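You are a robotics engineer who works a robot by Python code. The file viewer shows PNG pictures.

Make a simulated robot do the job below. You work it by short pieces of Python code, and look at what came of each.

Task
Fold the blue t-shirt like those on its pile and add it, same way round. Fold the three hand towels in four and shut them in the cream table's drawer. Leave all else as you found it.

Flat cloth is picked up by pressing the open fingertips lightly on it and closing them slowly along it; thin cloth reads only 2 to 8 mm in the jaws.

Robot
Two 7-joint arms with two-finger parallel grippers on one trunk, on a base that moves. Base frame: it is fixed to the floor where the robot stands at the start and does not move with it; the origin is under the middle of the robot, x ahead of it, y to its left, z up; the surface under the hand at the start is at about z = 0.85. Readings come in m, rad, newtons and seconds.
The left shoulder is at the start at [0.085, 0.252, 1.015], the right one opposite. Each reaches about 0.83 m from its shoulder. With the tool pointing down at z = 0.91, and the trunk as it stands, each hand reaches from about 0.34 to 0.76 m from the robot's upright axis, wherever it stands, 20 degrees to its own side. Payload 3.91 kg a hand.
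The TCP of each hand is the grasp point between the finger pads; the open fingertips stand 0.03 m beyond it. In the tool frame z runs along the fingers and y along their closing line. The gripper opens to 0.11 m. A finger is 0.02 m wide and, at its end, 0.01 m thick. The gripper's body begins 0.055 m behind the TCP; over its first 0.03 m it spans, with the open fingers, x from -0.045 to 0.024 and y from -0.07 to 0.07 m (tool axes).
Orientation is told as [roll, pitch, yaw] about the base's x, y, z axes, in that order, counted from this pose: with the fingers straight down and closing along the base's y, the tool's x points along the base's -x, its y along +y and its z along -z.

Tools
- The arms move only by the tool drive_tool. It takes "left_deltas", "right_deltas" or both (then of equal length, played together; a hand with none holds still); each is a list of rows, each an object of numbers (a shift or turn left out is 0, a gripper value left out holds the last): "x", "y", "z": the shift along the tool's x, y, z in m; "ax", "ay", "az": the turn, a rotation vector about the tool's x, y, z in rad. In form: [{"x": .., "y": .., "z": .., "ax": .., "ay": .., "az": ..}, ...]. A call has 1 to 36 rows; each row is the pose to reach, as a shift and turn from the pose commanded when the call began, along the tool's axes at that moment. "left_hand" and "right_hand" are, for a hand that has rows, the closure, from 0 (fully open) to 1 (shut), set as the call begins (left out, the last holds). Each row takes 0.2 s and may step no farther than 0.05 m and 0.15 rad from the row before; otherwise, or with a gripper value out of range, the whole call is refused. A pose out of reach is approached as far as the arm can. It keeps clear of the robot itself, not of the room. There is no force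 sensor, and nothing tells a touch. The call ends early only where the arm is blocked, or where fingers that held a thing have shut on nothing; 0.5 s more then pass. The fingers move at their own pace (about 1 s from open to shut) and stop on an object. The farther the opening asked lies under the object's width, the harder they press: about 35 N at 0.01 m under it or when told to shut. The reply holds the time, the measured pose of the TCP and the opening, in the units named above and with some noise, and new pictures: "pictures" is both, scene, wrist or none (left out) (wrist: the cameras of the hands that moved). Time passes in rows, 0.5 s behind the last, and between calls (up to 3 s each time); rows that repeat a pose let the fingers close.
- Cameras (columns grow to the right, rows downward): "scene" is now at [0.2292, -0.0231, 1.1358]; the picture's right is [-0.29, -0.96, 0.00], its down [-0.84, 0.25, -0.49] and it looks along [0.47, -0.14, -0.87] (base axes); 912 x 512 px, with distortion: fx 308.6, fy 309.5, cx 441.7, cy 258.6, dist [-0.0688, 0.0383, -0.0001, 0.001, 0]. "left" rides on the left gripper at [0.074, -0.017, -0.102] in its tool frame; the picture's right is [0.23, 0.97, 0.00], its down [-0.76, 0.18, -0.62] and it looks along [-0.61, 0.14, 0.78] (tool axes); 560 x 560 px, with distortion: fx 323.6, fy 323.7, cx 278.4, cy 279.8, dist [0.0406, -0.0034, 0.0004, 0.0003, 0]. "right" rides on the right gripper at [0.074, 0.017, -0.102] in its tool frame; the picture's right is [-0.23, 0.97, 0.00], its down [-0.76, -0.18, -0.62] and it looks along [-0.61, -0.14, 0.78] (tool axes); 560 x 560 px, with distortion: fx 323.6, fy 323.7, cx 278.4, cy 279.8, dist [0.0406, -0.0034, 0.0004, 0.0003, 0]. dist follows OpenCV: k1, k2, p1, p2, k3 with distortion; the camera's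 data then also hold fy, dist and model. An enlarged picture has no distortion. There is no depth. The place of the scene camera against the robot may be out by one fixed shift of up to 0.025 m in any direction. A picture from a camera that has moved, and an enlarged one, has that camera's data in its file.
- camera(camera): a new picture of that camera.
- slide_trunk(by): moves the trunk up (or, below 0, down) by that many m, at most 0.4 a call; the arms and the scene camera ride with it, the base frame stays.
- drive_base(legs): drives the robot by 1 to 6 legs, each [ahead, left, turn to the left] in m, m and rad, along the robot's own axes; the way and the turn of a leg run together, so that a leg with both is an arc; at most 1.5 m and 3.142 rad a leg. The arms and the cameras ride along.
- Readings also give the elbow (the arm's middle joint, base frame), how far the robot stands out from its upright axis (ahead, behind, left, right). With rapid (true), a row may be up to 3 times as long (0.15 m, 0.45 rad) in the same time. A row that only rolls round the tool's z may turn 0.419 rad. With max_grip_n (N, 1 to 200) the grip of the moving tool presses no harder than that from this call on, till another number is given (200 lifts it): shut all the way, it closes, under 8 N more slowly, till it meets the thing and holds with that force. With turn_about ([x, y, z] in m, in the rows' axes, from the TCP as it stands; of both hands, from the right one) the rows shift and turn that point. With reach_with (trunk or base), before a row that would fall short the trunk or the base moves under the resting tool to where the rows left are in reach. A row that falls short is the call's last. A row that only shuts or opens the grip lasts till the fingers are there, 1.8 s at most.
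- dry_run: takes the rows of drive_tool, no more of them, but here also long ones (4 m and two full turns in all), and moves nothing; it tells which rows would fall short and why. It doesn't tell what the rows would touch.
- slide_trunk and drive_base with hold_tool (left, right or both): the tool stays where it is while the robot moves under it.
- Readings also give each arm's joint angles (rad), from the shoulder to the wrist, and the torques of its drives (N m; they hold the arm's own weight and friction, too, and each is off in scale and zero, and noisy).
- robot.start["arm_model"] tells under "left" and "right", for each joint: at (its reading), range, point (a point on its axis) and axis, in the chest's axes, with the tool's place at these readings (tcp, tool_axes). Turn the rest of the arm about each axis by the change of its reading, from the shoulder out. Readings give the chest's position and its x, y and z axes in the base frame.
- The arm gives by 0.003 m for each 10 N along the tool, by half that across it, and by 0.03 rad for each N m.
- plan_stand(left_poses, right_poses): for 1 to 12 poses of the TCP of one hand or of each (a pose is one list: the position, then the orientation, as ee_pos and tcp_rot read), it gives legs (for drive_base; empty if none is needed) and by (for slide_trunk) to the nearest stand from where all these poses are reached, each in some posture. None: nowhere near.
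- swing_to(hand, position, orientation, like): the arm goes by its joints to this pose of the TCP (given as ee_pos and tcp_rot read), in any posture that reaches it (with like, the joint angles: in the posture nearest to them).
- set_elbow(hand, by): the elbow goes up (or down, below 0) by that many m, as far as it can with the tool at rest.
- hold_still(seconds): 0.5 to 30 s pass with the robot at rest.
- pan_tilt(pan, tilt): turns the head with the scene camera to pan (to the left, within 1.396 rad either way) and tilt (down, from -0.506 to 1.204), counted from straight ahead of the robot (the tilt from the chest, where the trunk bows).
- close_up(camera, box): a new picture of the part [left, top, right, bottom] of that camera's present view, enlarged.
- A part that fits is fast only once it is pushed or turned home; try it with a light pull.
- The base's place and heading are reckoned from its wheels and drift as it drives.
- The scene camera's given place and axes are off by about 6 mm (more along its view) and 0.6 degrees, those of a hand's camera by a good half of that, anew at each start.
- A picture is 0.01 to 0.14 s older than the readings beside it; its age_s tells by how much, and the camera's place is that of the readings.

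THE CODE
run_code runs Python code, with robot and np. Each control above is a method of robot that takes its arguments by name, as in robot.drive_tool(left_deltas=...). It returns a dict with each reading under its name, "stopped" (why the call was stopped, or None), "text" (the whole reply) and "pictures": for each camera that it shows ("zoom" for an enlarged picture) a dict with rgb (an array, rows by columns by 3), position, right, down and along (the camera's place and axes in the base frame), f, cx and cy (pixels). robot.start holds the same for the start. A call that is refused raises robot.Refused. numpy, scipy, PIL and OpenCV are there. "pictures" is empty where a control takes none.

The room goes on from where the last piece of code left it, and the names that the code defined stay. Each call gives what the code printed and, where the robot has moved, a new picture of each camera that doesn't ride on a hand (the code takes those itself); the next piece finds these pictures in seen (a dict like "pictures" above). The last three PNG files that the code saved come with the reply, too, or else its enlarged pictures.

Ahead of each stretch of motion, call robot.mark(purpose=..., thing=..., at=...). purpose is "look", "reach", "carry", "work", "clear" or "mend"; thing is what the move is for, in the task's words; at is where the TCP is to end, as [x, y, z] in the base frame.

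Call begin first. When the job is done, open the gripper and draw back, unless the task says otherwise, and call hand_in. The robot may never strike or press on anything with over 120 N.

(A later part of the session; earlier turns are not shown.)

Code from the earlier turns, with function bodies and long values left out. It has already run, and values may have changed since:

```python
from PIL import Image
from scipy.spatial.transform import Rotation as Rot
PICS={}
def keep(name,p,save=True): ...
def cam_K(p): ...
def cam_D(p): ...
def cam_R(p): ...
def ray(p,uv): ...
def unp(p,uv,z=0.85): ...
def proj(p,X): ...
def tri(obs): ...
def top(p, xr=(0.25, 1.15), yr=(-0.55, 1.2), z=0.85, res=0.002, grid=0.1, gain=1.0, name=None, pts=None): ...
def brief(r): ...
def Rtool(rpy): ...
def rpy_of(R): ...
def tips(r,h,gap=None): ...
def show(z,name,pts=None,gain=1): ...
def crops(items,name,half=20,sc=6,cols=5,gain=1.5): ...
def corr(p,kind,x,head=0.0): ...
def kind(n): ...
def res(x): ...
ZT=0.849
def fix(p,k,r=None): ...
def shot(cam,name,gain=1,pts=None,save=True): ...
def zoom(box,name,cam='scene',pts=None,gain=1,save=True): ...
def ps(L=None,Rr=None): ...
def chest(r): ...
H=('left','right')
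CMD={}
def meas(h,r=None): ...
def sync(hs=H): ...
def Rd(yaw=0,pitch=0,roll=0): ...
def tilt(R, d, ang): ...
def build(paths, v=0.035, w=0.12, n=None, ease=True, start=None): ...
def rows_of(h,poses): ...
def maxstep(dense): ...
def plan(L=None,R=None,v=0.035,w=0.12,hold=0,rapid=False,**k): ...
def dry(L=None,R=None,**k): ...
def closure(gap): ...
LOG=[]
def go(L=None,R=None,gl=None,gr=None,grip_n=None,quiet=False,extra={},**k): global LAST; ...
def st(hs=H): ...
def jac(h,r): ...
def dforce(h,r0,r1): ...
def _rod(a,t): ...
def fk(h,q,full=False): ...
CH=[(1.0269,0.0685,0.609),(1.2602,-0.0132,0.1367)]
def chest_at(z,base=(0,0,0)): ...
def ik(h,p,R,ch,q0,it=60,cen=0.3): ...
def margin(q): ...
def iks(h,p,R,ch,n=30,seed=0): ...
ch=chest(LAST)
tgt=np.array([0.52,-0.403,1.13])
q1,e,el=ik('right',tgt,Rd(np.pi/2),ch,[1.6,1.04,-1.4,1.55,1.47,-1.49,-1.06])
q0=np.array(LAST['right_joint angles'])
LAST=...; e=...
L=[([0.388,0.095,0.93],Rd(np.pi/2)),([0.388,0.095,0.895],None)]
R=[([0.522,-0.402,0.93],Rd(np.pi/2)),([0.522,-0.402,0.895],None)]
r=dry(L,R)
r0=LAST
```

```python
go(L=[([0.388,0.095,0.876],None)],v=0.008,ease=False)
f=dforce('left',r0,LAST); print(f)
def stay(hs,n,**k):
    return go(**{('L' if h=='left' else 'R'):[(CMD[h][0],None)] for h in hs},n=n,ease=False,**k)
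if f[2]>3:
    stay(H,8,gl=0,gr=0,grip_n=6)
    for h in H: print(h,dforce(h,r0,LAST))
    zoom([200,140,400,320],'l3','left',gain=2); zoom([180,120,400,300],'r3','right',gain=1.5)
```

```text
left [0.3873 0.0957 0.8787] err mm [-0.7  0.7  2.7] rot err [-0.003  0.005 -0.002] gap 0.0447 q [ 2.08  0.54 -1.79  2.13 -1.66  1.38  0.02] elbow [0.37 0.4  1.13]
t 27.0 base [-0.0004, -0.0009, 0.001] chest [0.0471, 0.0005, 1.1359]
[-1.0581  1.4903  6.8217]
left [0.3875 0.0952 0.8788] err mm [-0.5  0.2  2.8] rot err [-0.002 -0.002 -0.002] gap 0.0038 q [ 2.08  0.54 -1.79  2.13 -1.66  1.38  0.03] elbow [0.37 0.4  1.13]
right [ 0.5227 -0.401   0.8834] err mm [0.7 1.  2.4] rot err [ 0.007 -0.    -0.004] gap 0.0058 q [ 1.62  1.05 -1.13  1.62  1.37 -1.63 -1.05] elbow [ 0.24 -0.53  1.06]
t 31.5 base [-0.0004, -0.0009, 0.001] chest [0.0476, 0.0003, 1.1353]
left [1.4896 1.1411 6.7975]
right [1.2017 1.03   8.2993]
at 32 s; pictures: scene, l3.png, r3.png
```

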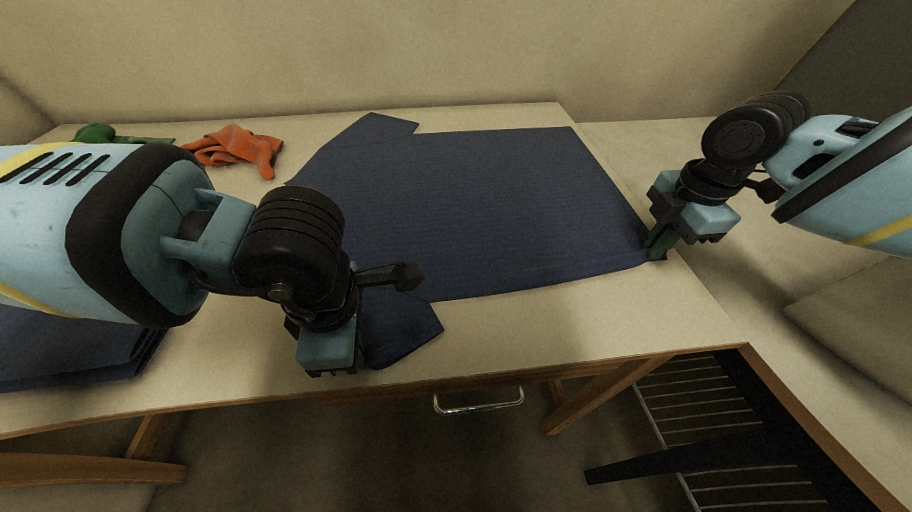

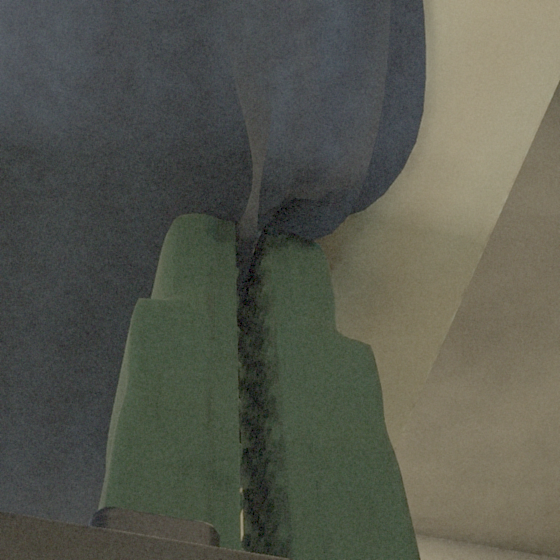

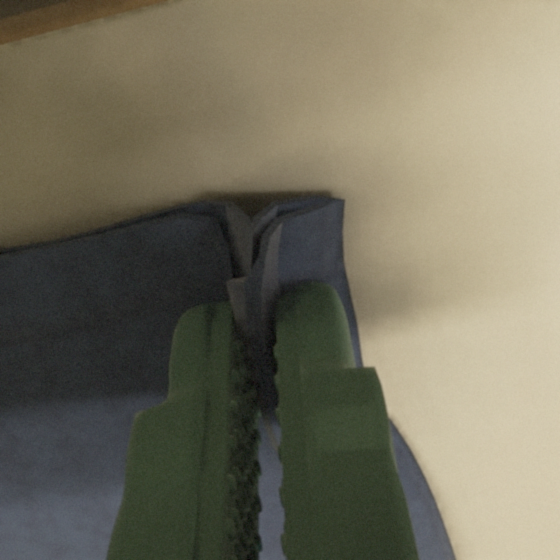

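```python
def base_T(r):
    x,y,t=r['robot x, y, heading']; return np.array([x,y,0]),Rot.from_euler('z',t).as_matrix()
def drive(legs,**k):
    global LAST
    b0,B0=base_T(LAST); r=robot.drive_base(legs=[[float(a) for a in l] for l in legs],**k); LAST=r; LOG.append(r)
    if r['stopped']: print('STOPPED',r['text'])
    b1,B1=base_T(r); ht=k.get('hold_tool')
    for h in H:
        if ht in (h,'both'): continue
        p,R=CMD[h]; CMD[h]=(b1+B1@B0.T@(p-b0),B1@B0.T@R)
    st(); return r
def trunk(by,**k):
    global LAST
    r=robot.slide_trunk(by=float(by),**k); LAST=r; LOG.append(r)
    if r['stopped']: print('STOPPED',r['text'])
    sync(); st(); a=np.array(r['chest axes']); b,B=base_T(r); c=B.T@(np.array(r['chest position'])-b); CH.append((c[2],c[0],np.arcsin(-a[0][2]))); return r
def look(pan,tilt_,name=None,gain=1.3):
    global LAST
    r=robot.pan_tilt(pan=float(pan),tilt=float(tilt_)); LAST=r
    p=fix(r['pictures']['scene'],'scene')
    if name: PICS[name]=p; show(p,name,gain=gain)
    return p
L=[([0.385,0.095,0.895],None),([0.34,0.095,0.935],None)]
R=[([0.518,-0.402,0.895],None),([0.466,-0.402,0.905],None)]
r=dry(L,R,v=0.025)
if 'every row' in r['text']:
    robot.mark(purpose='work',thing='blue t-shirt: draw it nearer and fold the near side in',at=[0.567,0.095,0.90])
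    go(L,R,v=0.025,gl=0,gr=0,grip_n=25)
    zoom([160,100,440,330],'l3','left',gain=2); zoom([140,100,440,330],'r3','right',gain=1.5)
```

```text
6 rows; every row is in reach
left [0.34   0.0951 0.9338] err mm [ 0.   0.1 -1.2] rot err [ 0.005  0.002 -0.002] gap 0.0035 q [ 2.18  0.55 -1.71  2.3  -1.53  1.45  0.17] elbow [0.36 0.4  1.16]
right [ 0.4662 -0.4011  0.9033] err mm [ 0.2  0.9 -1.7] rot err [ 0.005  0.002 -0.002] gap 0.0038 q [ 1.58  1.21 -1.09  1.87  1.43 -1.65 -0.96] elbow [ 0.2  -0.55  1.07]
t 33.1 base [-0.0004, -0.0009, 0.001] chest [0.0484, -0.0, 1.1357]
at 33 s; pictures: scene, l3.png, r3.png
```

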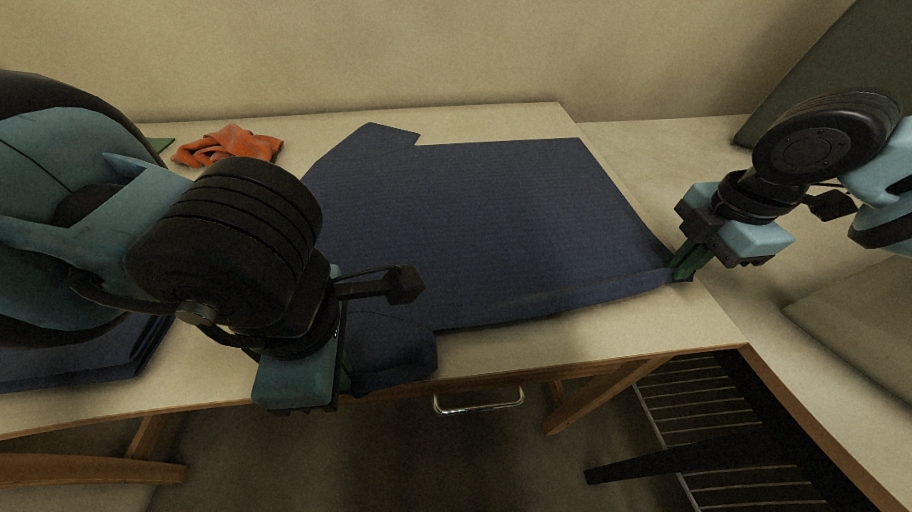

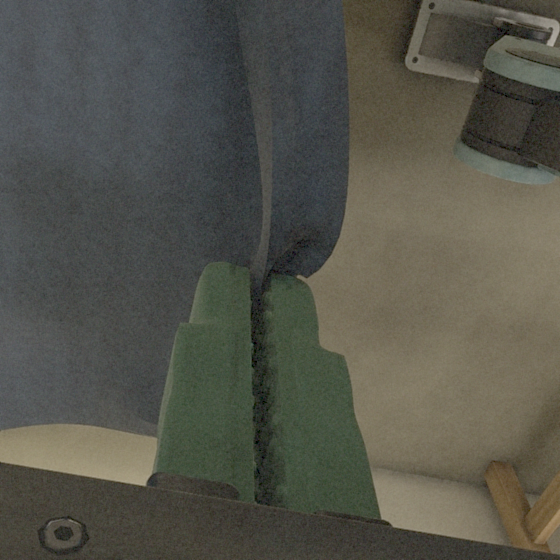

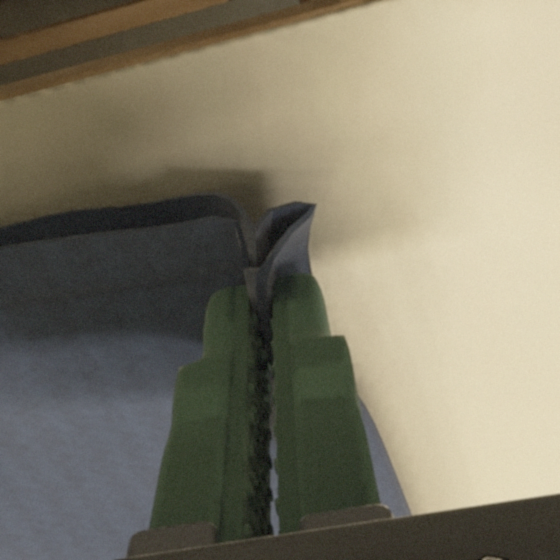

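```python
p=shot('scene','s6',save=False); print(unp(p,[(578,138),(415,146),(420,133)],ZT+0.003))
drive([[-0.125,0,0]])
p=shot('scene','s6',save=False); top(p,xr=(0.15,1.0),yr=(-0.5,0.4),z=ZT+0.003,res=0.001,gain=1.8,name='t6')
```

```text
[[ 0.9051 -0.4138  0.852 ]
 [ 0.9008 -0.0048  0.852 ]
 [ 0.9616 -0.0198  0.852 ]]
left [0.2169 0.0952 0.9342] err mm [ 2.  -0.7 -0.8] rot err [ 0.005  0.002 -0.002] gap 0.0035 q [ 2.18  0.55 -1.71  2.3  -1.53  1.45  0.17] elbow [0.24 0.4  1.16]
right [ 0.3432 -0.4015  0.9039] err mm [ 2.3 -0.4 -1.1] rot err [ 0.005  0.002 -0.002] gap 0.0038 q [ 1.58  1.21 -1.09  1.87  1.43 -1.65 -0.96] elbow [ 0.08 -0.55  1.07]
t 35.0 base [-0.1255, -0.0, 0.001] chest [-0.0753, -0.0001, 1.1358]
at 35 s; pictures: scene, t6.png
```

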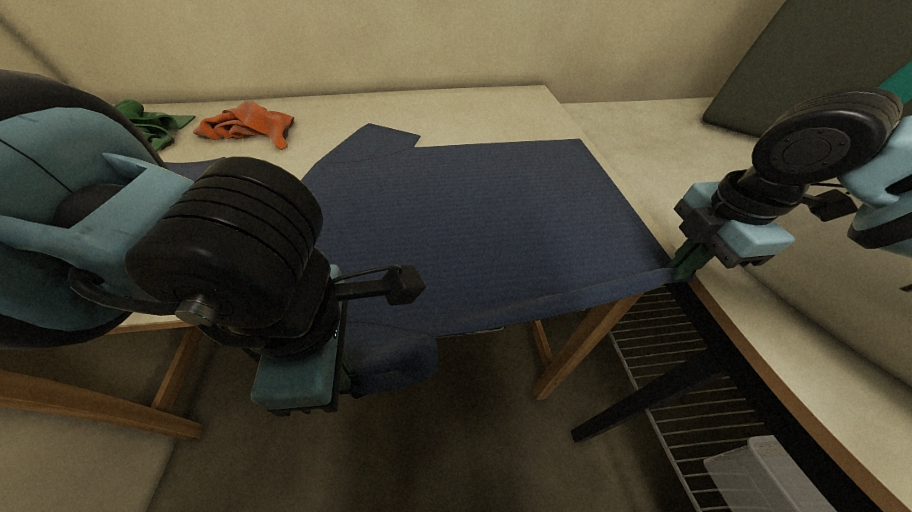

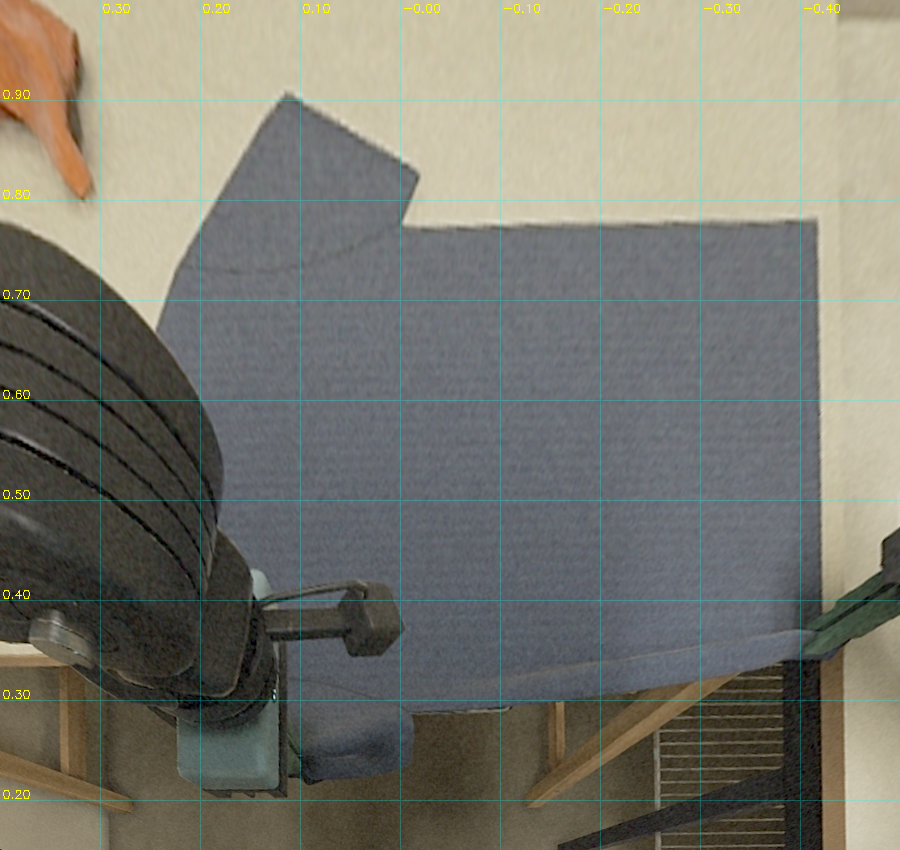

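```python
def tcp(tip,R): return np.array(tip,float)-0.03*R[:,2]
def TP(tip,R): return (tcp(tip,R),R)
for bx in (0.075,0.12):
  ch=chest_at(1.135,(bx,0,0))
  for a in (0.3,0.5,0.7,0.85):
    Rr=tilt(Rd(np.pi/2),[-1,0],a)
    for h,tip in(('left',[0.555,0.095,0.87]),('right',[0.44,-0.402,0.868])):
        q,e,el=ik(h,tcp(tip,Rr),Rr,ch,LAST[h+'_joint angles'],it=100); print(bx,a,h,q.round(2),round(e,4),el.round(2))
```

```text
0.075 0.3 left [ 2.08  0.4  -1.75  1.52 -1.27  1.54 -0.48] 0.0 [0.46 0.35 1.13]
0.075 0.3 right [ 1.88  1.33 -1.52  2.    1.67 -1.72 -0.9 ] 0.0 [ 0.25 -0.57  1.11]
0.075 0.5 left [ 2.08  0.31 -1.81  1.3  -1.08  1.65 -0.63] 0.0 [0.47 0.33 1.13]
0.075 0.5 right [ 1.99  1.22 -1.69  1.84  1.8  -1.81 -0.94] 0.0 [ 0.28 -0.55  1.11]
0.075 0.7 left [ 2.05  0.21 -1.87  1.05 -0.92  1.8  -0.76] 0.0 [0.47 0.29 1.11]
0.075 0.7 right [ 2.05  1.1  -1.84  1.67  1.92 -1.9  -0.99] 0.0 [ 0.32 -0.54  1.12]
0.075 0.85 left [ 2.    0.11 -1.92  0.82 -0.82  1.94 -0.86] 0.0 [0.47 0.26 1.1 ]
0.075 0.85 right [ 2.07  1.02 -1.93  1.54  2.01 -1.97 -1.04] 0.0 [ 0.34 -0.52  1.12]
0.12 0.3 left [ 2.08  0.46 -1.73  1.72 -1.29  1.51 -0.35] 0.0 [0.5  0.37 1.13]
0.12 0.3 right [ 1.71  1.45 -1.36  2.16  1.66 -1.71 -0.86] 0.0 [ 0.25 -0.58  1.11]
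0.12 0.5 left [ 2.07  0.4  -1.78  1.53 -1.1   1.6  -0.49] 0.0 [0.5  0.35 1.12]
0.12 0.5 right [ 1.9   1.34 -1.6   2.01  1.78 -1.82 -0.88] 0.0 [ 0.29 -0.57  1.11]
0.12 0.7 left [ 2.05  0.32 -1.84  1.33 -0.93  1.71 -0.61] 0.0 [0.51 0.33 1.12]
0.12 0.7 right [ 2.    1.23 -1.77  1.85  1.9  -1.9  -0.91] 0.0 [ 0.32 -0.56  1.11]
0.12 0.85 left [ 2.03  0.25 -1.9   1.16 -0.81  1.81 -0.7 ] 0.0 [0.51 0.31 1.11]
0.12 0.85 right [ 2.03  1.14 -1.88  1.74  1.99 -1.95 -0.95] 0.0 [ 0.35 -0.54  1.11]
at 35 s; pictures: none, as the robot has not moved
```

```python
Ry=Rd(np.pi/2)
L=[TP([0.24,0.095,0.95],Ry),TP([0.285,0.095,0.99],Ry)]
R=[TP([0.36,-0.402,0.89],Ry),TP([0.395,-0.402,0.902],tilt(Ry,[-1,0],0.25))]
r=dry(L,R,v=0.03)
if 'every row' in r['text']:
    go(L,R,v=0.03)
    drive([[0.2,0,0]],hold_tool='right')
    shot('left','l3',gain=2); shot('right','r3',gain=1.5)
```

```text
6 rows; every row is in reach
left [0.2878 0.0935 1.0188] err mm [ 2.8 -1.5 -1.2] rot err [0.007 0.002 0.   ] gap 0.0035 q [ 2.29  0.54 -1.58  2.03 -1.34  1.59 -0.08] elbow [0.24 0.4  1.2 ]
right [ 0.4057 -0.4022  0.9295] err mm [ 3.3 -0.2 -1.6] rot err [ 0.002  0.001 -0.004] gap 0.0038 q [ 1.79  0.92 -1.2   1.38  1.5  -1.92 -1.12] elbow [ 0.16 -0.5   1.08]
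t 37.4 base [-0.1258, -0.0, 0.001] chest [-0.0747, -0.0, 1.1366]
left [0.4829 0.094  1.0189] err mm [ 0.3 -1.7 -1.1] rot err [ 0.007  0.002 -0.002] gap 0.0035 q [ 2.29  0.54 -1.58  2.03 -1.34  1.59 -0.08] elbow [0.43 0.4  1.2 ]
right [ 0.4022 -0.4029  0.9292] err mm [-0.2 -0.9 -1.9] rot err [0.003 0.003 0.   ] gap 0.0038 q [ 1.57  1.48 -1.11  2.2   1.69 -1.77 -0.84] elbow [ 0.2  -0.58  1.11]
t 46.7 base [0.0721, -0.0005, 0.004] chest [0.1206, -0.0007, 1.1367]
at 47 s; pictures: scene, l3.png, r3.png
```

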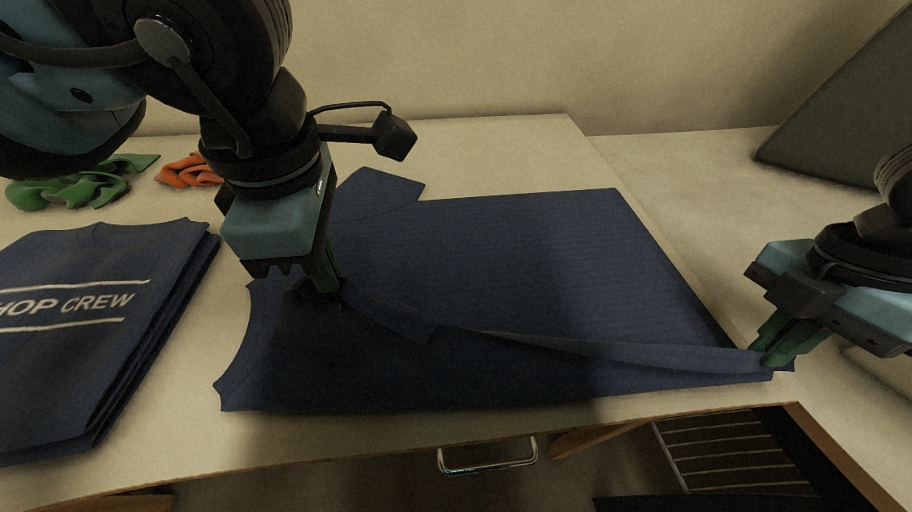

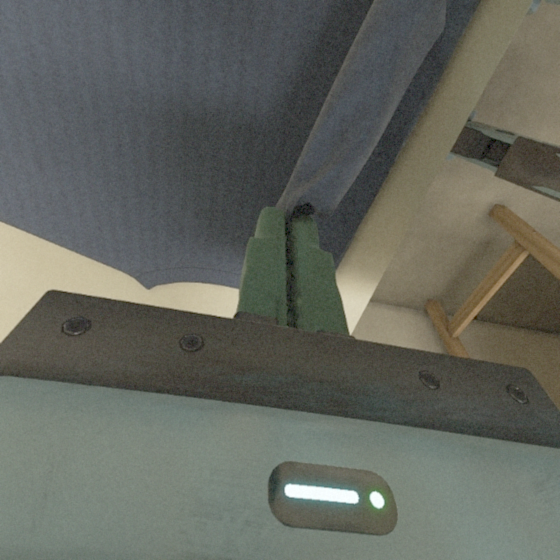

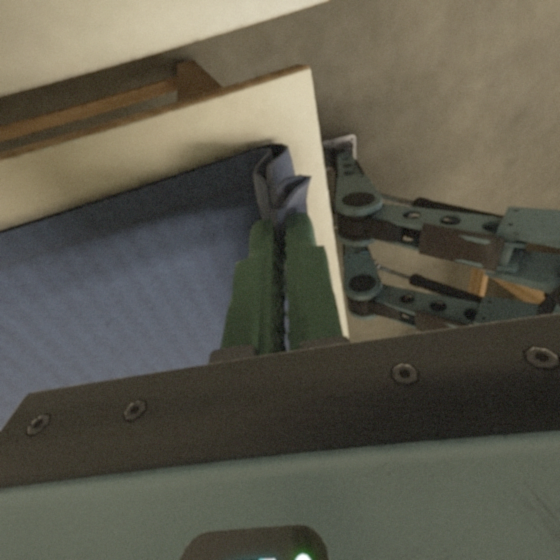

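```python
p=shot('scene','s6',save=False); top(p,xr=(0.25,1.0),yr=(-0.5,0.4),z=ZT+0.005,res=0.001,gain=2.2,name='t6',grid=0.05)
zoom([190,240,520,430],'z6',gain=2.4); zoom([500,280,830,430],'z7',gain=2.2)
```

```text
at 47 s; pictures: t6.png, z6.png, z7.png
```

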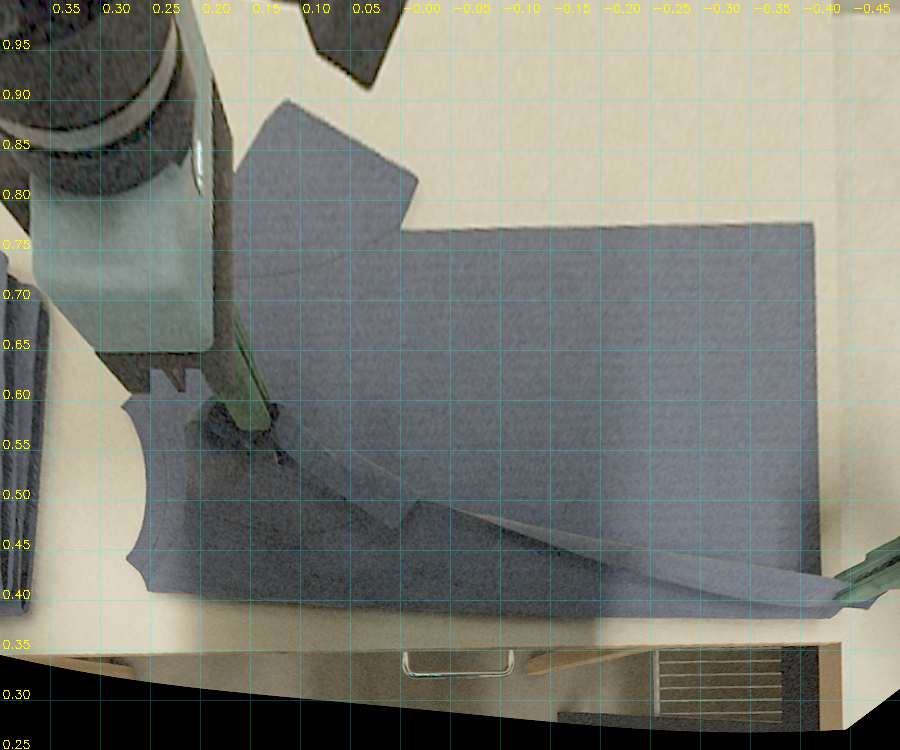

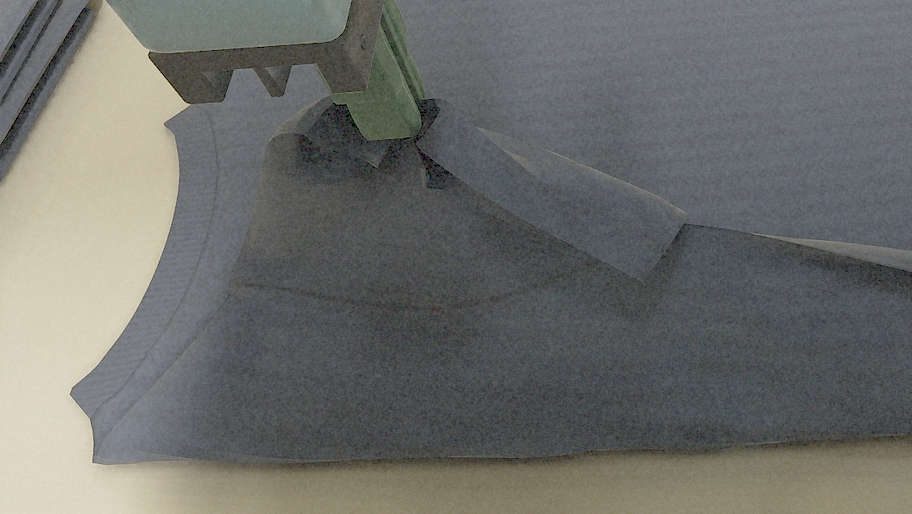

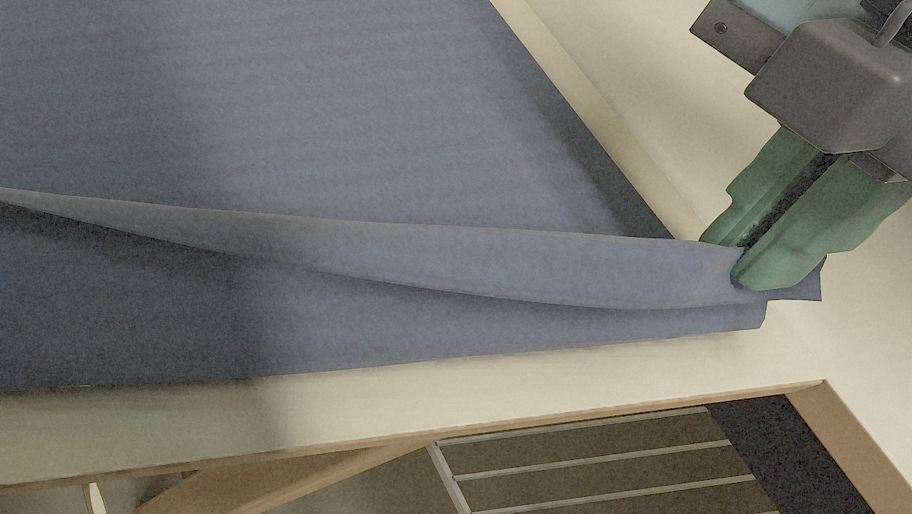

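```python
tb=lambda a:tilt(Ry,[-1,0],a)
L=[TP([0.395,0.105,1.012],tb(0.1)),TP([0.47,0.105,0.94],tb(0.4)),TP([0.548,0.10,0.870],tb(0.7))]
R=[TP([0.395,-0.402,0.903],tb(0.3)),TP([0.418,-0.402,0.886],tb(0.5)),TP([0.442,-0.402,0.868],tb(0.7))]
r=dry(L,R,v=0.03)
if 'every row' in r['text']:
    go(L,R,v=0.03)
    p=shot('scene','s6',save=False); top(p,xr=(0.25,1.0),yr=(-0.5,0.4),z=ZT+0.005,res=0.001,gain=2.2,name='t6',grid=0.05)
    zoom([140,100,440,330],'l3','left',gain=2.2); zoom([140,100,440,330],'r3','right',gain=1.7)
```

```text
13 rows; every row is in reach
STOPPED t: 48.6
left_ee_pos: [0.4079, 0.1036, 1.0392]
left_tcp_rot: [0.073, 0.0, 1.574]
left_finger_gap: 0.0032
left_joint angles: [2.337, 0.585, -1.508, 2.234, -1.176, 1.592, 0.093]
left_joint torques: [10.69, 0.09, 5.31, -3.0, 0.14, -0.12, -0.11]
left_elbow: [0.42, 0.411, 1.212]
right_ee_pos: [0.4037, -0.4012, 0.93]
right_tcp_rot: [0.286, -0.002, 1.571]
right_finger_gap: 0.0038
right_joint angles: [1.574, 1.456, -1.114, 2.175, 1.709, -1.799, -0.838]
right_joint torques: [5.77, 4.06, 10.57, 0.26, -0.07, -0.28, 0.1]
right_elbow: [0.2051, -0.5801, 1.1091]
left joints allow a turn about the tool's z of: [3.142, -3.142]
right joints allow a turn about the tool's z of: [3.84, -2.094]
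trunk travel left (down, up): [-0.391, 0.123]
robot x, y, heading: [0.0724, -0.0004, 0.006]
stands out: [0.44, 0.29, 0.47, 0.65]
chest position: [0.1217, 0.0003, 1.1366]
chest axes: [[0.8861, 0.002, -0.4634], [-0.0027, 1.0, -0.0009], [0.4634, 0.0021, 0.8861]]
head pan, tilt: [-0.101, 0.88]
stopped in row 5 (right hand): the arm was blocked; the commanded pose is now the measured one
at 50 s; pictures: scene, t6.png, l3.png, r3.png
```

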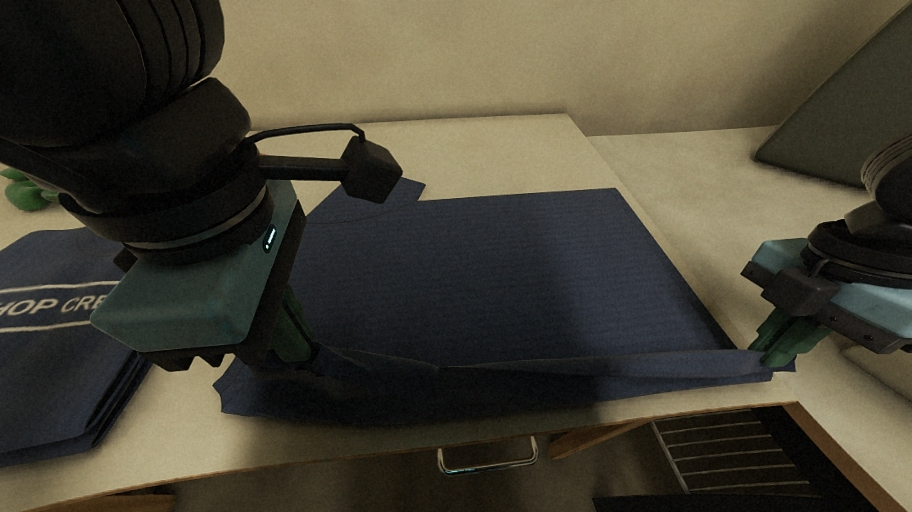

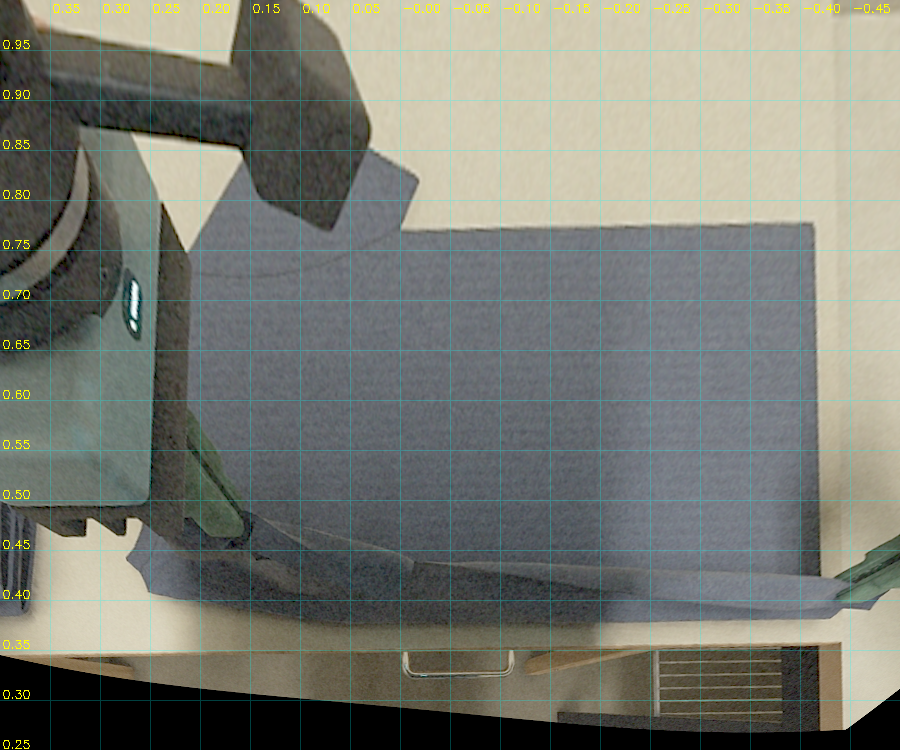

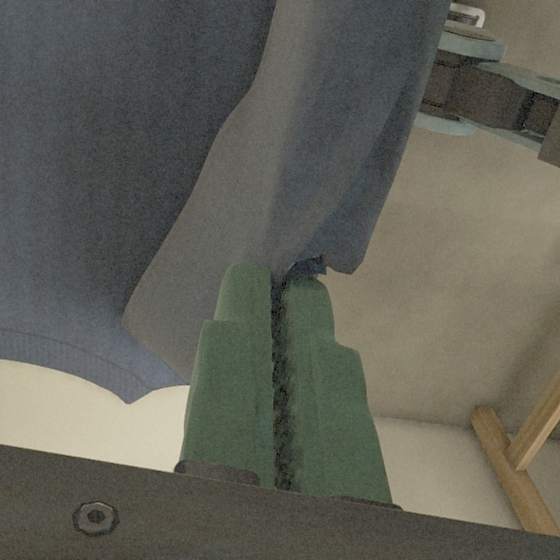

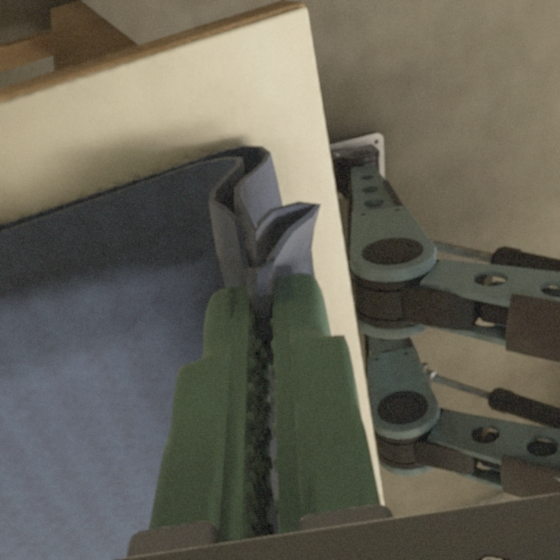

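```python
for r in LOG[-6:]:
    print(r['t'],r['right_joint angles'],r['right_joint torques'],r['robot x, y, heading'],np.array(r['chest axes'])[1],r['chest position'])
    print('    ',r['left_joint angles'],r['left_joint torques'])
print(LOG[-2]['text'])
top(PICS['s3'],xr=(0.0,1.1),yr=(-1.1,-0.3),z=0.84,res=0.0015,gain=1.3,name='t7')
shot('right','r3',gain=1.5)
```

```text
31.5 [1.621, 1.054, -1.131, 1.623, 1.372, -1.634, -1.052] [8.58, 3.32, 8.4, 0.84, -0.37, -0.08, 0.08] [-0.0004, -0.0009, 0.001] [ 0.      1.     -0.0004] [0.0476, 0.0003, 1.1353]
     [2.082, 0.538, -1.787, 2.131, -1.662, 1.384, 0.026] [9.95, 0.05, 4.0, -0.42, 0.0, -0.18, -0.16]
33.1 [1.581, 1.211, -1.093, 1.869, 1.433, -1.646, -0.956] [9.63, 3.59, 11.87, 0.85, -0.13, -0.15, 0.07] [-0.0004, -0.0009, 0.001] [-0.0001  1.      0.    ] [0.0484, -0.0, 1.1357]
     [2.183, 0.546, -1.707, 2.302, -1.531, 1.45, 0.173] [12.13, 0.54, 5.82, -1.61, 0.29, 0.04, -0.12]
35.0 [1.581, 1.211, -1.093, 1.868, 1.433, -1.646, -0.956] [9.39, 4.0, 11.98, 1.32, -0.36, 0.03, 0.12] [-0.1255, -0.0, 0.001] [0.0001 1.     0.    ] [-0.0753, -0.0001, 1.1358]
     [2.183, 0.548, -1.707, 2.3, -1.531, 1.45, 0.171] [11.33, 0.51, 5.75, -1.14, -0.06, -0.03, -0.06]
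37.4 [1.794, 0.922, -1.204, 1.381, 1.497, -1.923, -1.122] [14.06, 1.89, 11.14, 1.15, -0.26, -0.32, 0.07] [-0.1258, -0.0, 0.001] [0.0001 1.     0.    ] [-0.0747, -0.0, 1.1366]
     [2.29, 0.536, -1.578, 2.032, -1.335, 1.59, -0.077] [12.45, 0.22, 6.19, -2.37, 0.07, -0.04, -0.12]
46.7 [1.573, 1.477, -1.114, 2.196, 1.693, -1.766, -0.843] [5.37, 4.3, 10.59, 0.62, -0.06, -0.18, 0.05] [0.0721, -0.0005, 0.004] [-0.0026  1.      0.    ] [0.1206, -0.0007, 1.1367]
     [2.29, 0.538, -1.578, 2.032, -1.335, 1.59, -0.075] [13.13, 0.3, 6.12, -2.6, -0.1, -0.07, -0.1]
48.6 [1.574, 1.456, -1.114, 2.175, 1.709, -1.799, -0.838] [5.77, 4.06, 10.57, 0.26, -0.07, -0.28, 0.1] [0.0724, -0.0004, 0.006] [-0.0027  1.     -0.0009] [0.1217, 0.0003, 1.1366]
     [2.337, 0.585, -1.508, 2.234, -1.176, 1.592, 0.093] [10.69, 0.09, 5.31, -3.0, 0.14, -0.12, -0.11]
t: 46.7
left_ee_pos: [0.4829, 0.094, 1.0189]
left_tcp_rot: [0.002, -0.007, 1.572]
left_finger_gap: 0.0035
left_joint angles: [2.29, 0.538, -1.578, 2.032, -1.335, 1.59, -0.075]
left_joint torques: [13.13, 0.3, 6.12, -2.6, -0.1, -0.07, -0.1]
left_elbow: [0.4312, 0.397, 1.1979]
right_ee_pos: [0.4022, -0.4029, 0.9292]
right_tcp_rot: [0.253, -0.003, 1.571]
right_finger_gap: 0.0038
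right_joint angles: [1.573, 1.477, -1.114, 2.196, 1.693, -1.766, -0.843]
right_joint torques: [5.37, 4.3, 10.59, 0.62, -0.06, -0.18, 0.05]
right_elbow: [0.1983, -0.581, 1.1122]
trunk travel left (down, up): [-0.391, 0.123]
robot x, y, heading: [0.0721, -0.0005, 0.004]
stands out: [0.47, 0.3, 0.46, 0.65]
chest position: [0.1206, -0.0007, 1.1367]
chest axes: [[0.8863, 0.0023, -0.463], [-0.0026, 1.0, 0.0], [0.463, 0.0012, 0.8863]]
head pan, tilt: [-0.101, 0.88]
at 50 s; pictures: t7.png, r3.png
```

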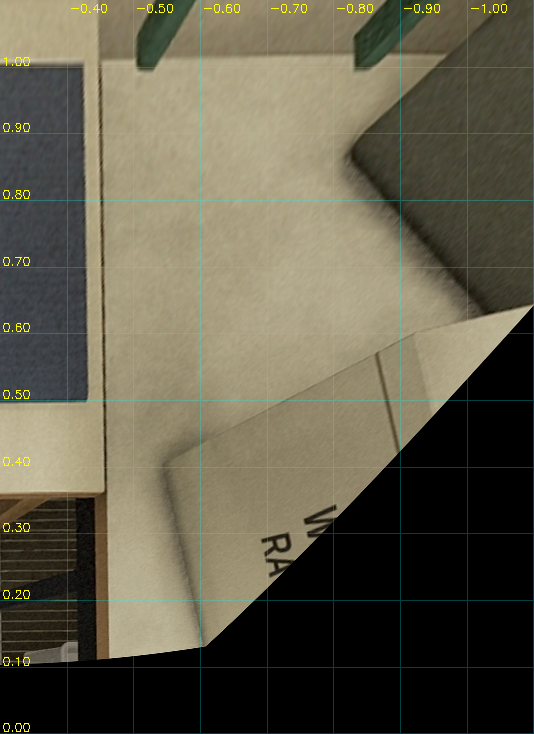

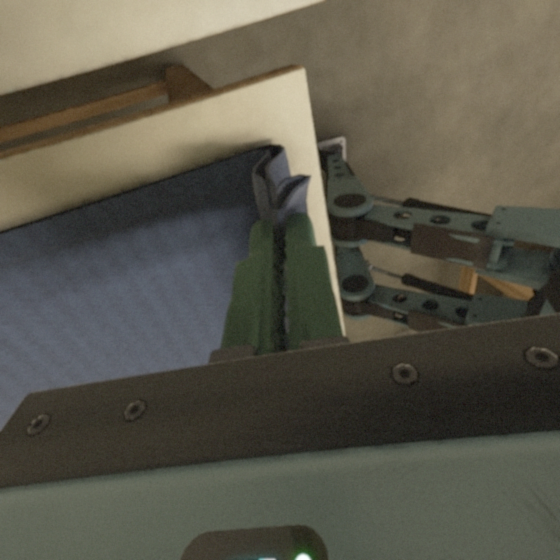

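```python
robot.mark(purpose='look',thing='carton on the side table by the right elbow',at=list(LAST['right_ee_pos']))
p=look(-0.95,0.62,'s7',gain=1.5)
print(unp(PICS['s3'],[(718,316),(880,512)],0.84), unp(PICS['s0'],[(795,152),(912,208)],0.84))
print(tri([(PICS['s3'],(718,316)),(PICS['s0'],(795,152))]))
```

```text
[[ 0.4047 -0.5506  0.84  ]
 [ 0.1254 -0.5729  0.84  ]] [[ 0.4036 -0.5332  0.84  ]
 [ 0.2995 -0.5571  0.84  ]]
(array([ 0.4155, -0.5712,  0.82  ]), [0.0003248676674733846, 0.0003248676674733932])
at 51 s; pictures: scene, s7.png
```

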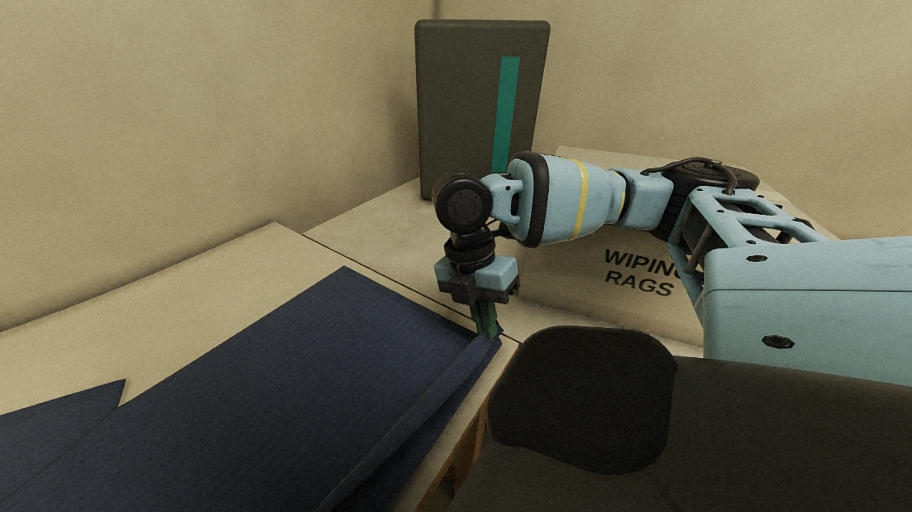

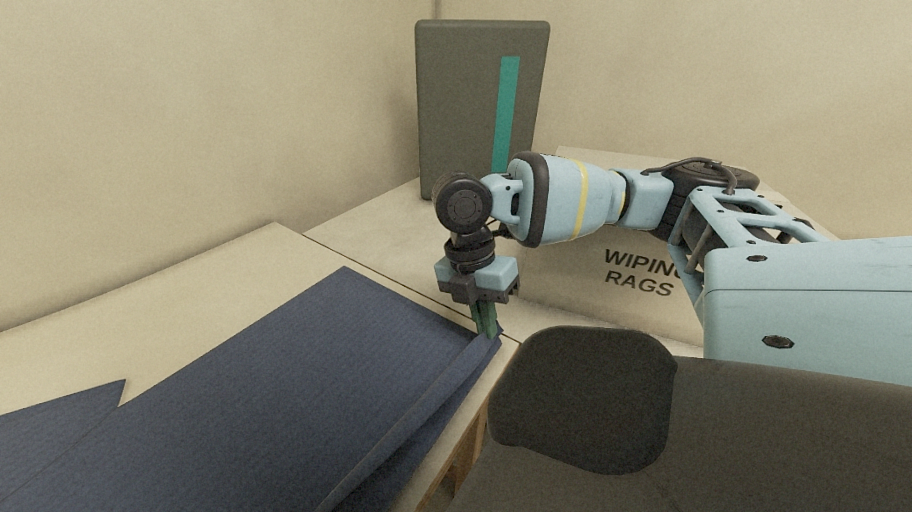

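```python
C0=np.array([0.4155,-0.5712,0.82]); C1=unp(PICS['s3'],(895,511),0.82); print(C1)
zs=np.arange(0.82,1.15,0.02)
pts=np.array([[C0[0],C0[1],z] for z in zs]); print(np.c_[zs,proj(PICS['s3'],pts)])
edge=[C0+(C1-C0)*u for u in np.linspace(0,1.3,14)]
show(PICS['s3'],'z6',pts=np.r_[pts,edge])
zoom([480,120,860,370],'z7',gain=1.6,pts=np.r_[pts,edge,[LAST['right_elbow']]])
```

```text
[ 0.1292 -0.6124  0.82  ]
[[  0.82   717.9534 315.84  ]
 [  0.84   725.0731 311.2162]
 [  0.86   732.608  306.3552]
 [  0.88   740.604  301.2367]
 [  0.9    749.1159 295.8379]
 [  0.92   758.2092 290.132 ]
 [  0.94   767.9631 284.0879]
 [  0.96   778.4748 277.6686]
 [  0.98   789.8643 270.8297]
 [  1.     802.2824 263.5167]
 [  1.02   815.9197 255.6622]
 [  1.04   831.0216 247.1805]
 [  1.06   847.907  237.9614]
 [  1.08   866.9964 227.8598]
 [  1.1    888.8522 216.6814]
 [  1.12   914.2369 204.1604]
 [  1.14   944.1997 189.9267]]
at 51 s; pictures: z6.png, z7.png
```

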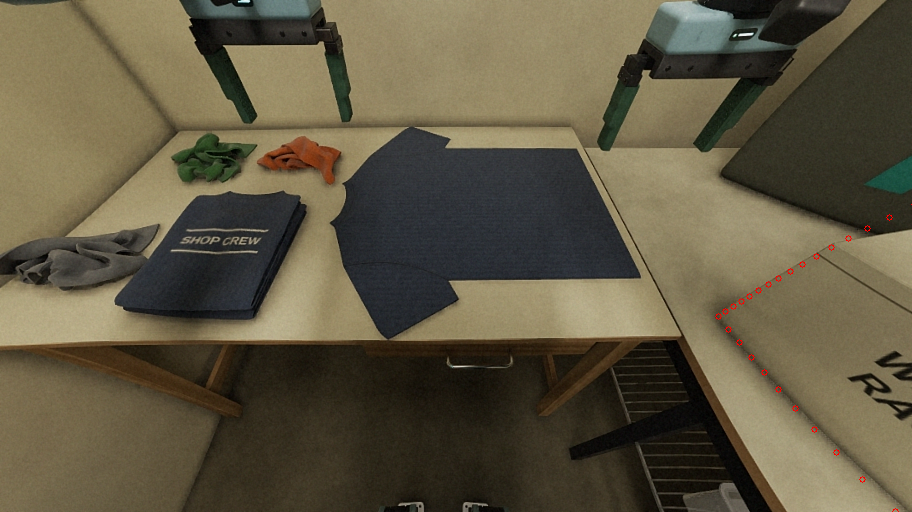

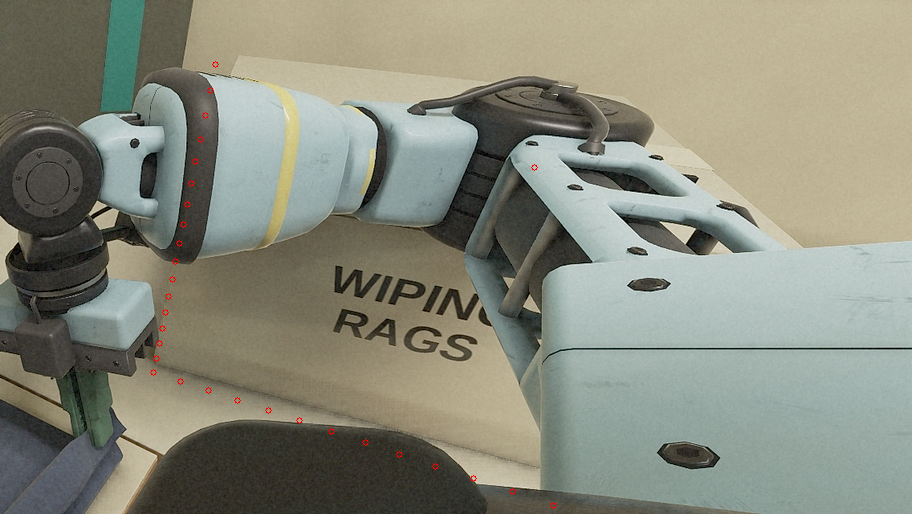

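```python
kw=dict(xr=(0.0,0.6),yr=(-0.85,-0.35),z=0.82,res=0.0012,gain=1.3,grid=0.05)
a=top(PICS['s3'],**kw); b=top(PICS['z7'],**kw); c=top(PICS['s0'],**kw)
Image.fromarray(np.hstack([a,c,b])).save('t7.png')
print('R letter',tri([(PICS['s3'],(852,378)),(PICS['z7'],(341,311))]))
print('W letter',tri([(PICS['s3'],(876,362)),(PICS['z7'],(334,267))]))
crops([('s3',(852,378)),('z7',(341,311)),('s3',(876,362)),('z7',(334,267))],'lm',half=30,sc=4,cols=4)
```

```text
R letter (array([ 0.2679, -0.5825,  0.9448]), [0.013984876009853875, 0.01398487600985366])
W letter (array([ 0.2823, -0.5835,  0.9806]), [0.01646496360860658, 0.016464963608606692])
at 51 s; pictures: t7.png, lm.png
```

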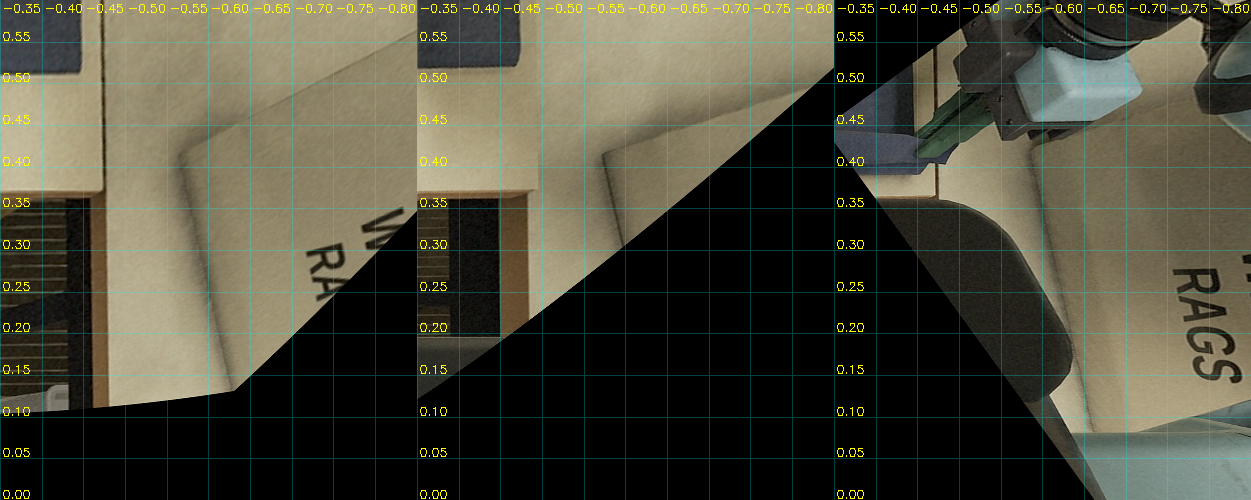

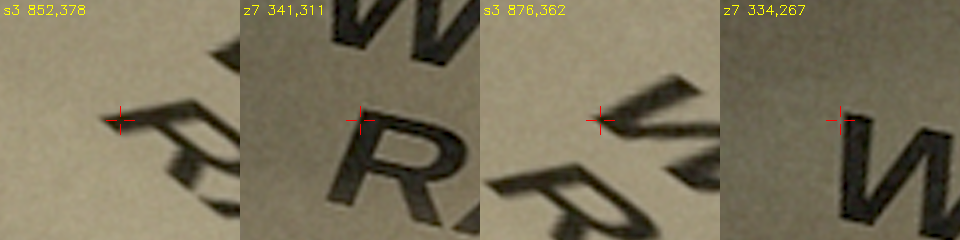

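```python
def elbow(h,by):
    global LAST
    r=robot.set_elbow(hand=h,by=float(by)); LAST=r; LOG.append(r)
    if r['stopped']: print('STOPPED',r['text'])
    st([h]); return r
robot.mark(purpose='mend',thing='right elbow, clear of the carton',at=list(LAST['right_ee_pos']))
r=elbow('right',0.09); print(r['right_joint torques'])
zoom([480,120,860,370],'z7',gain=1.6,pts=np.r_[pts,edge,[LAST['right_elbow']]])
kw=dict(xr=(0.0,0.6),yr=(-0.85,-0.35),z=0.82,res=0.0012,gain=1.3,grid=0.05)
Image.fromarray(np.hstack([a,top(PICS['z7'],**kw)])).save('t7.png')
```

```text
right [ 0.403  -0.4035  0.9293] err mm [-0.7 -2.3 -0.7] rot err [0.002 0.003 0.   ] gap 0.0038 q [ 2.25  1.46 -1.85  2.17  1.74 -1.71 -0.86] elbow [ 0.2  -0.58  1.14]
t 53.6 base [0.0724, -0.0005, 0.006] chest [0.1204, -0.0006, 1.1407]
[5.65, -1.33, 10.76, 0.21, -0.02, -0.3, 0.1]
at 54 s; pictures: scene, z7.png, t7.png
```

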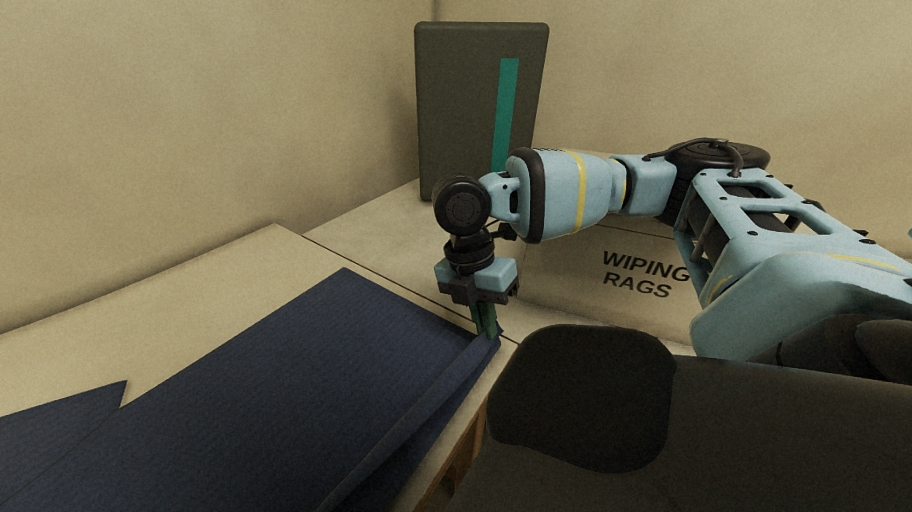

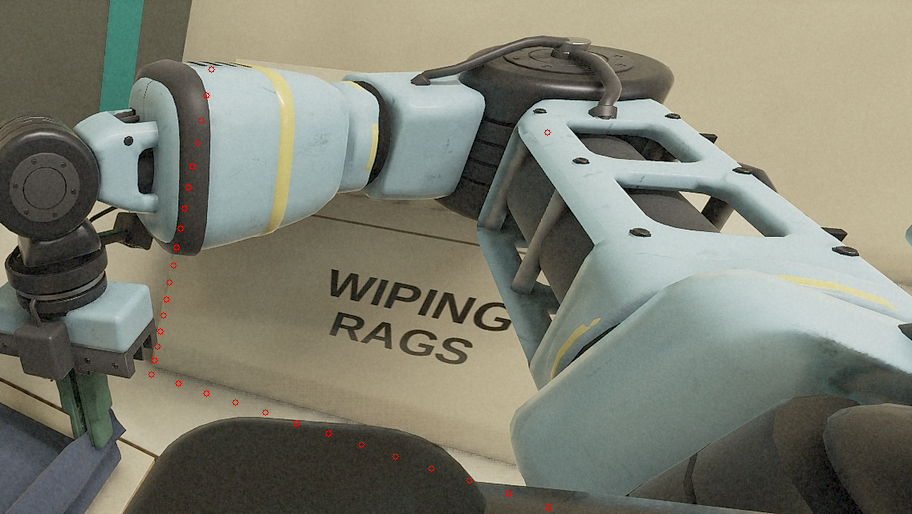

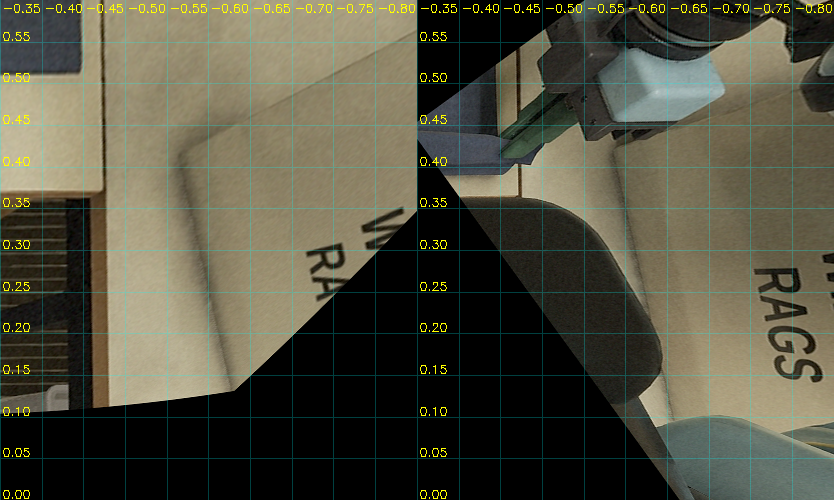

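```python
robot.mark(purpose='work',thing='blue t-shirt: fold the near side in',at=[0.567,0.10,0.893])
look(-0.1,0.9)
L=[TP([0.47,0.105,0.94],tb(0.4)),TP([0.548,0.10,0.870],tb(0.7))]
R=[TP([0.418,-0.402,0.886],tb(0.5)),TP([0.442,-0.402,0.868],tb(0.7))]
r=dry(L,R,v=0.03)
if 'every row' in r['text']:
    go(L,R,v=0.03)
    p=shot('scene','s6',save=False); top(p,xr=(0.25,1.0),yr=(-0.5,0.4),z=ZT+0.005,res=0.001,gain=2.2,name='t6',grid=0.05)
    zoom([140,100,440,330],'l3','left',gain=2.2); zoom([140,100,440,330],'r3','right',gain=1.7)
```

```text
10 rows; every row is in reach
left [0.5666 0.0991 0.8939] err mm [-0.7 -0.9  1. ] rot err [0.002 0.    0.   ] gap 0.0032 q [ 1.95  0.25 -1.7   1.08 -1.06  1.86 -0.7 ] elbow [0.46 0.3  1.09]
right [ 0.4601 -0.4053  0.8911] err mm [-1.2 -3.3  0.2] rot err [-0.002 -0.002 -0.002] gap 0.0038 q [ 2.09  1.09 -1.91  1.65  1.93 -1.87 -1.01] elbow [ 0.32 -0.54  1.13]
t 57.9 base [0.0724, -0.0005, 0.006] chest [0.1202, -0.0006, 1.141]
at 58 s; pictures: scene, t6.png, l3.png, r3.png
```

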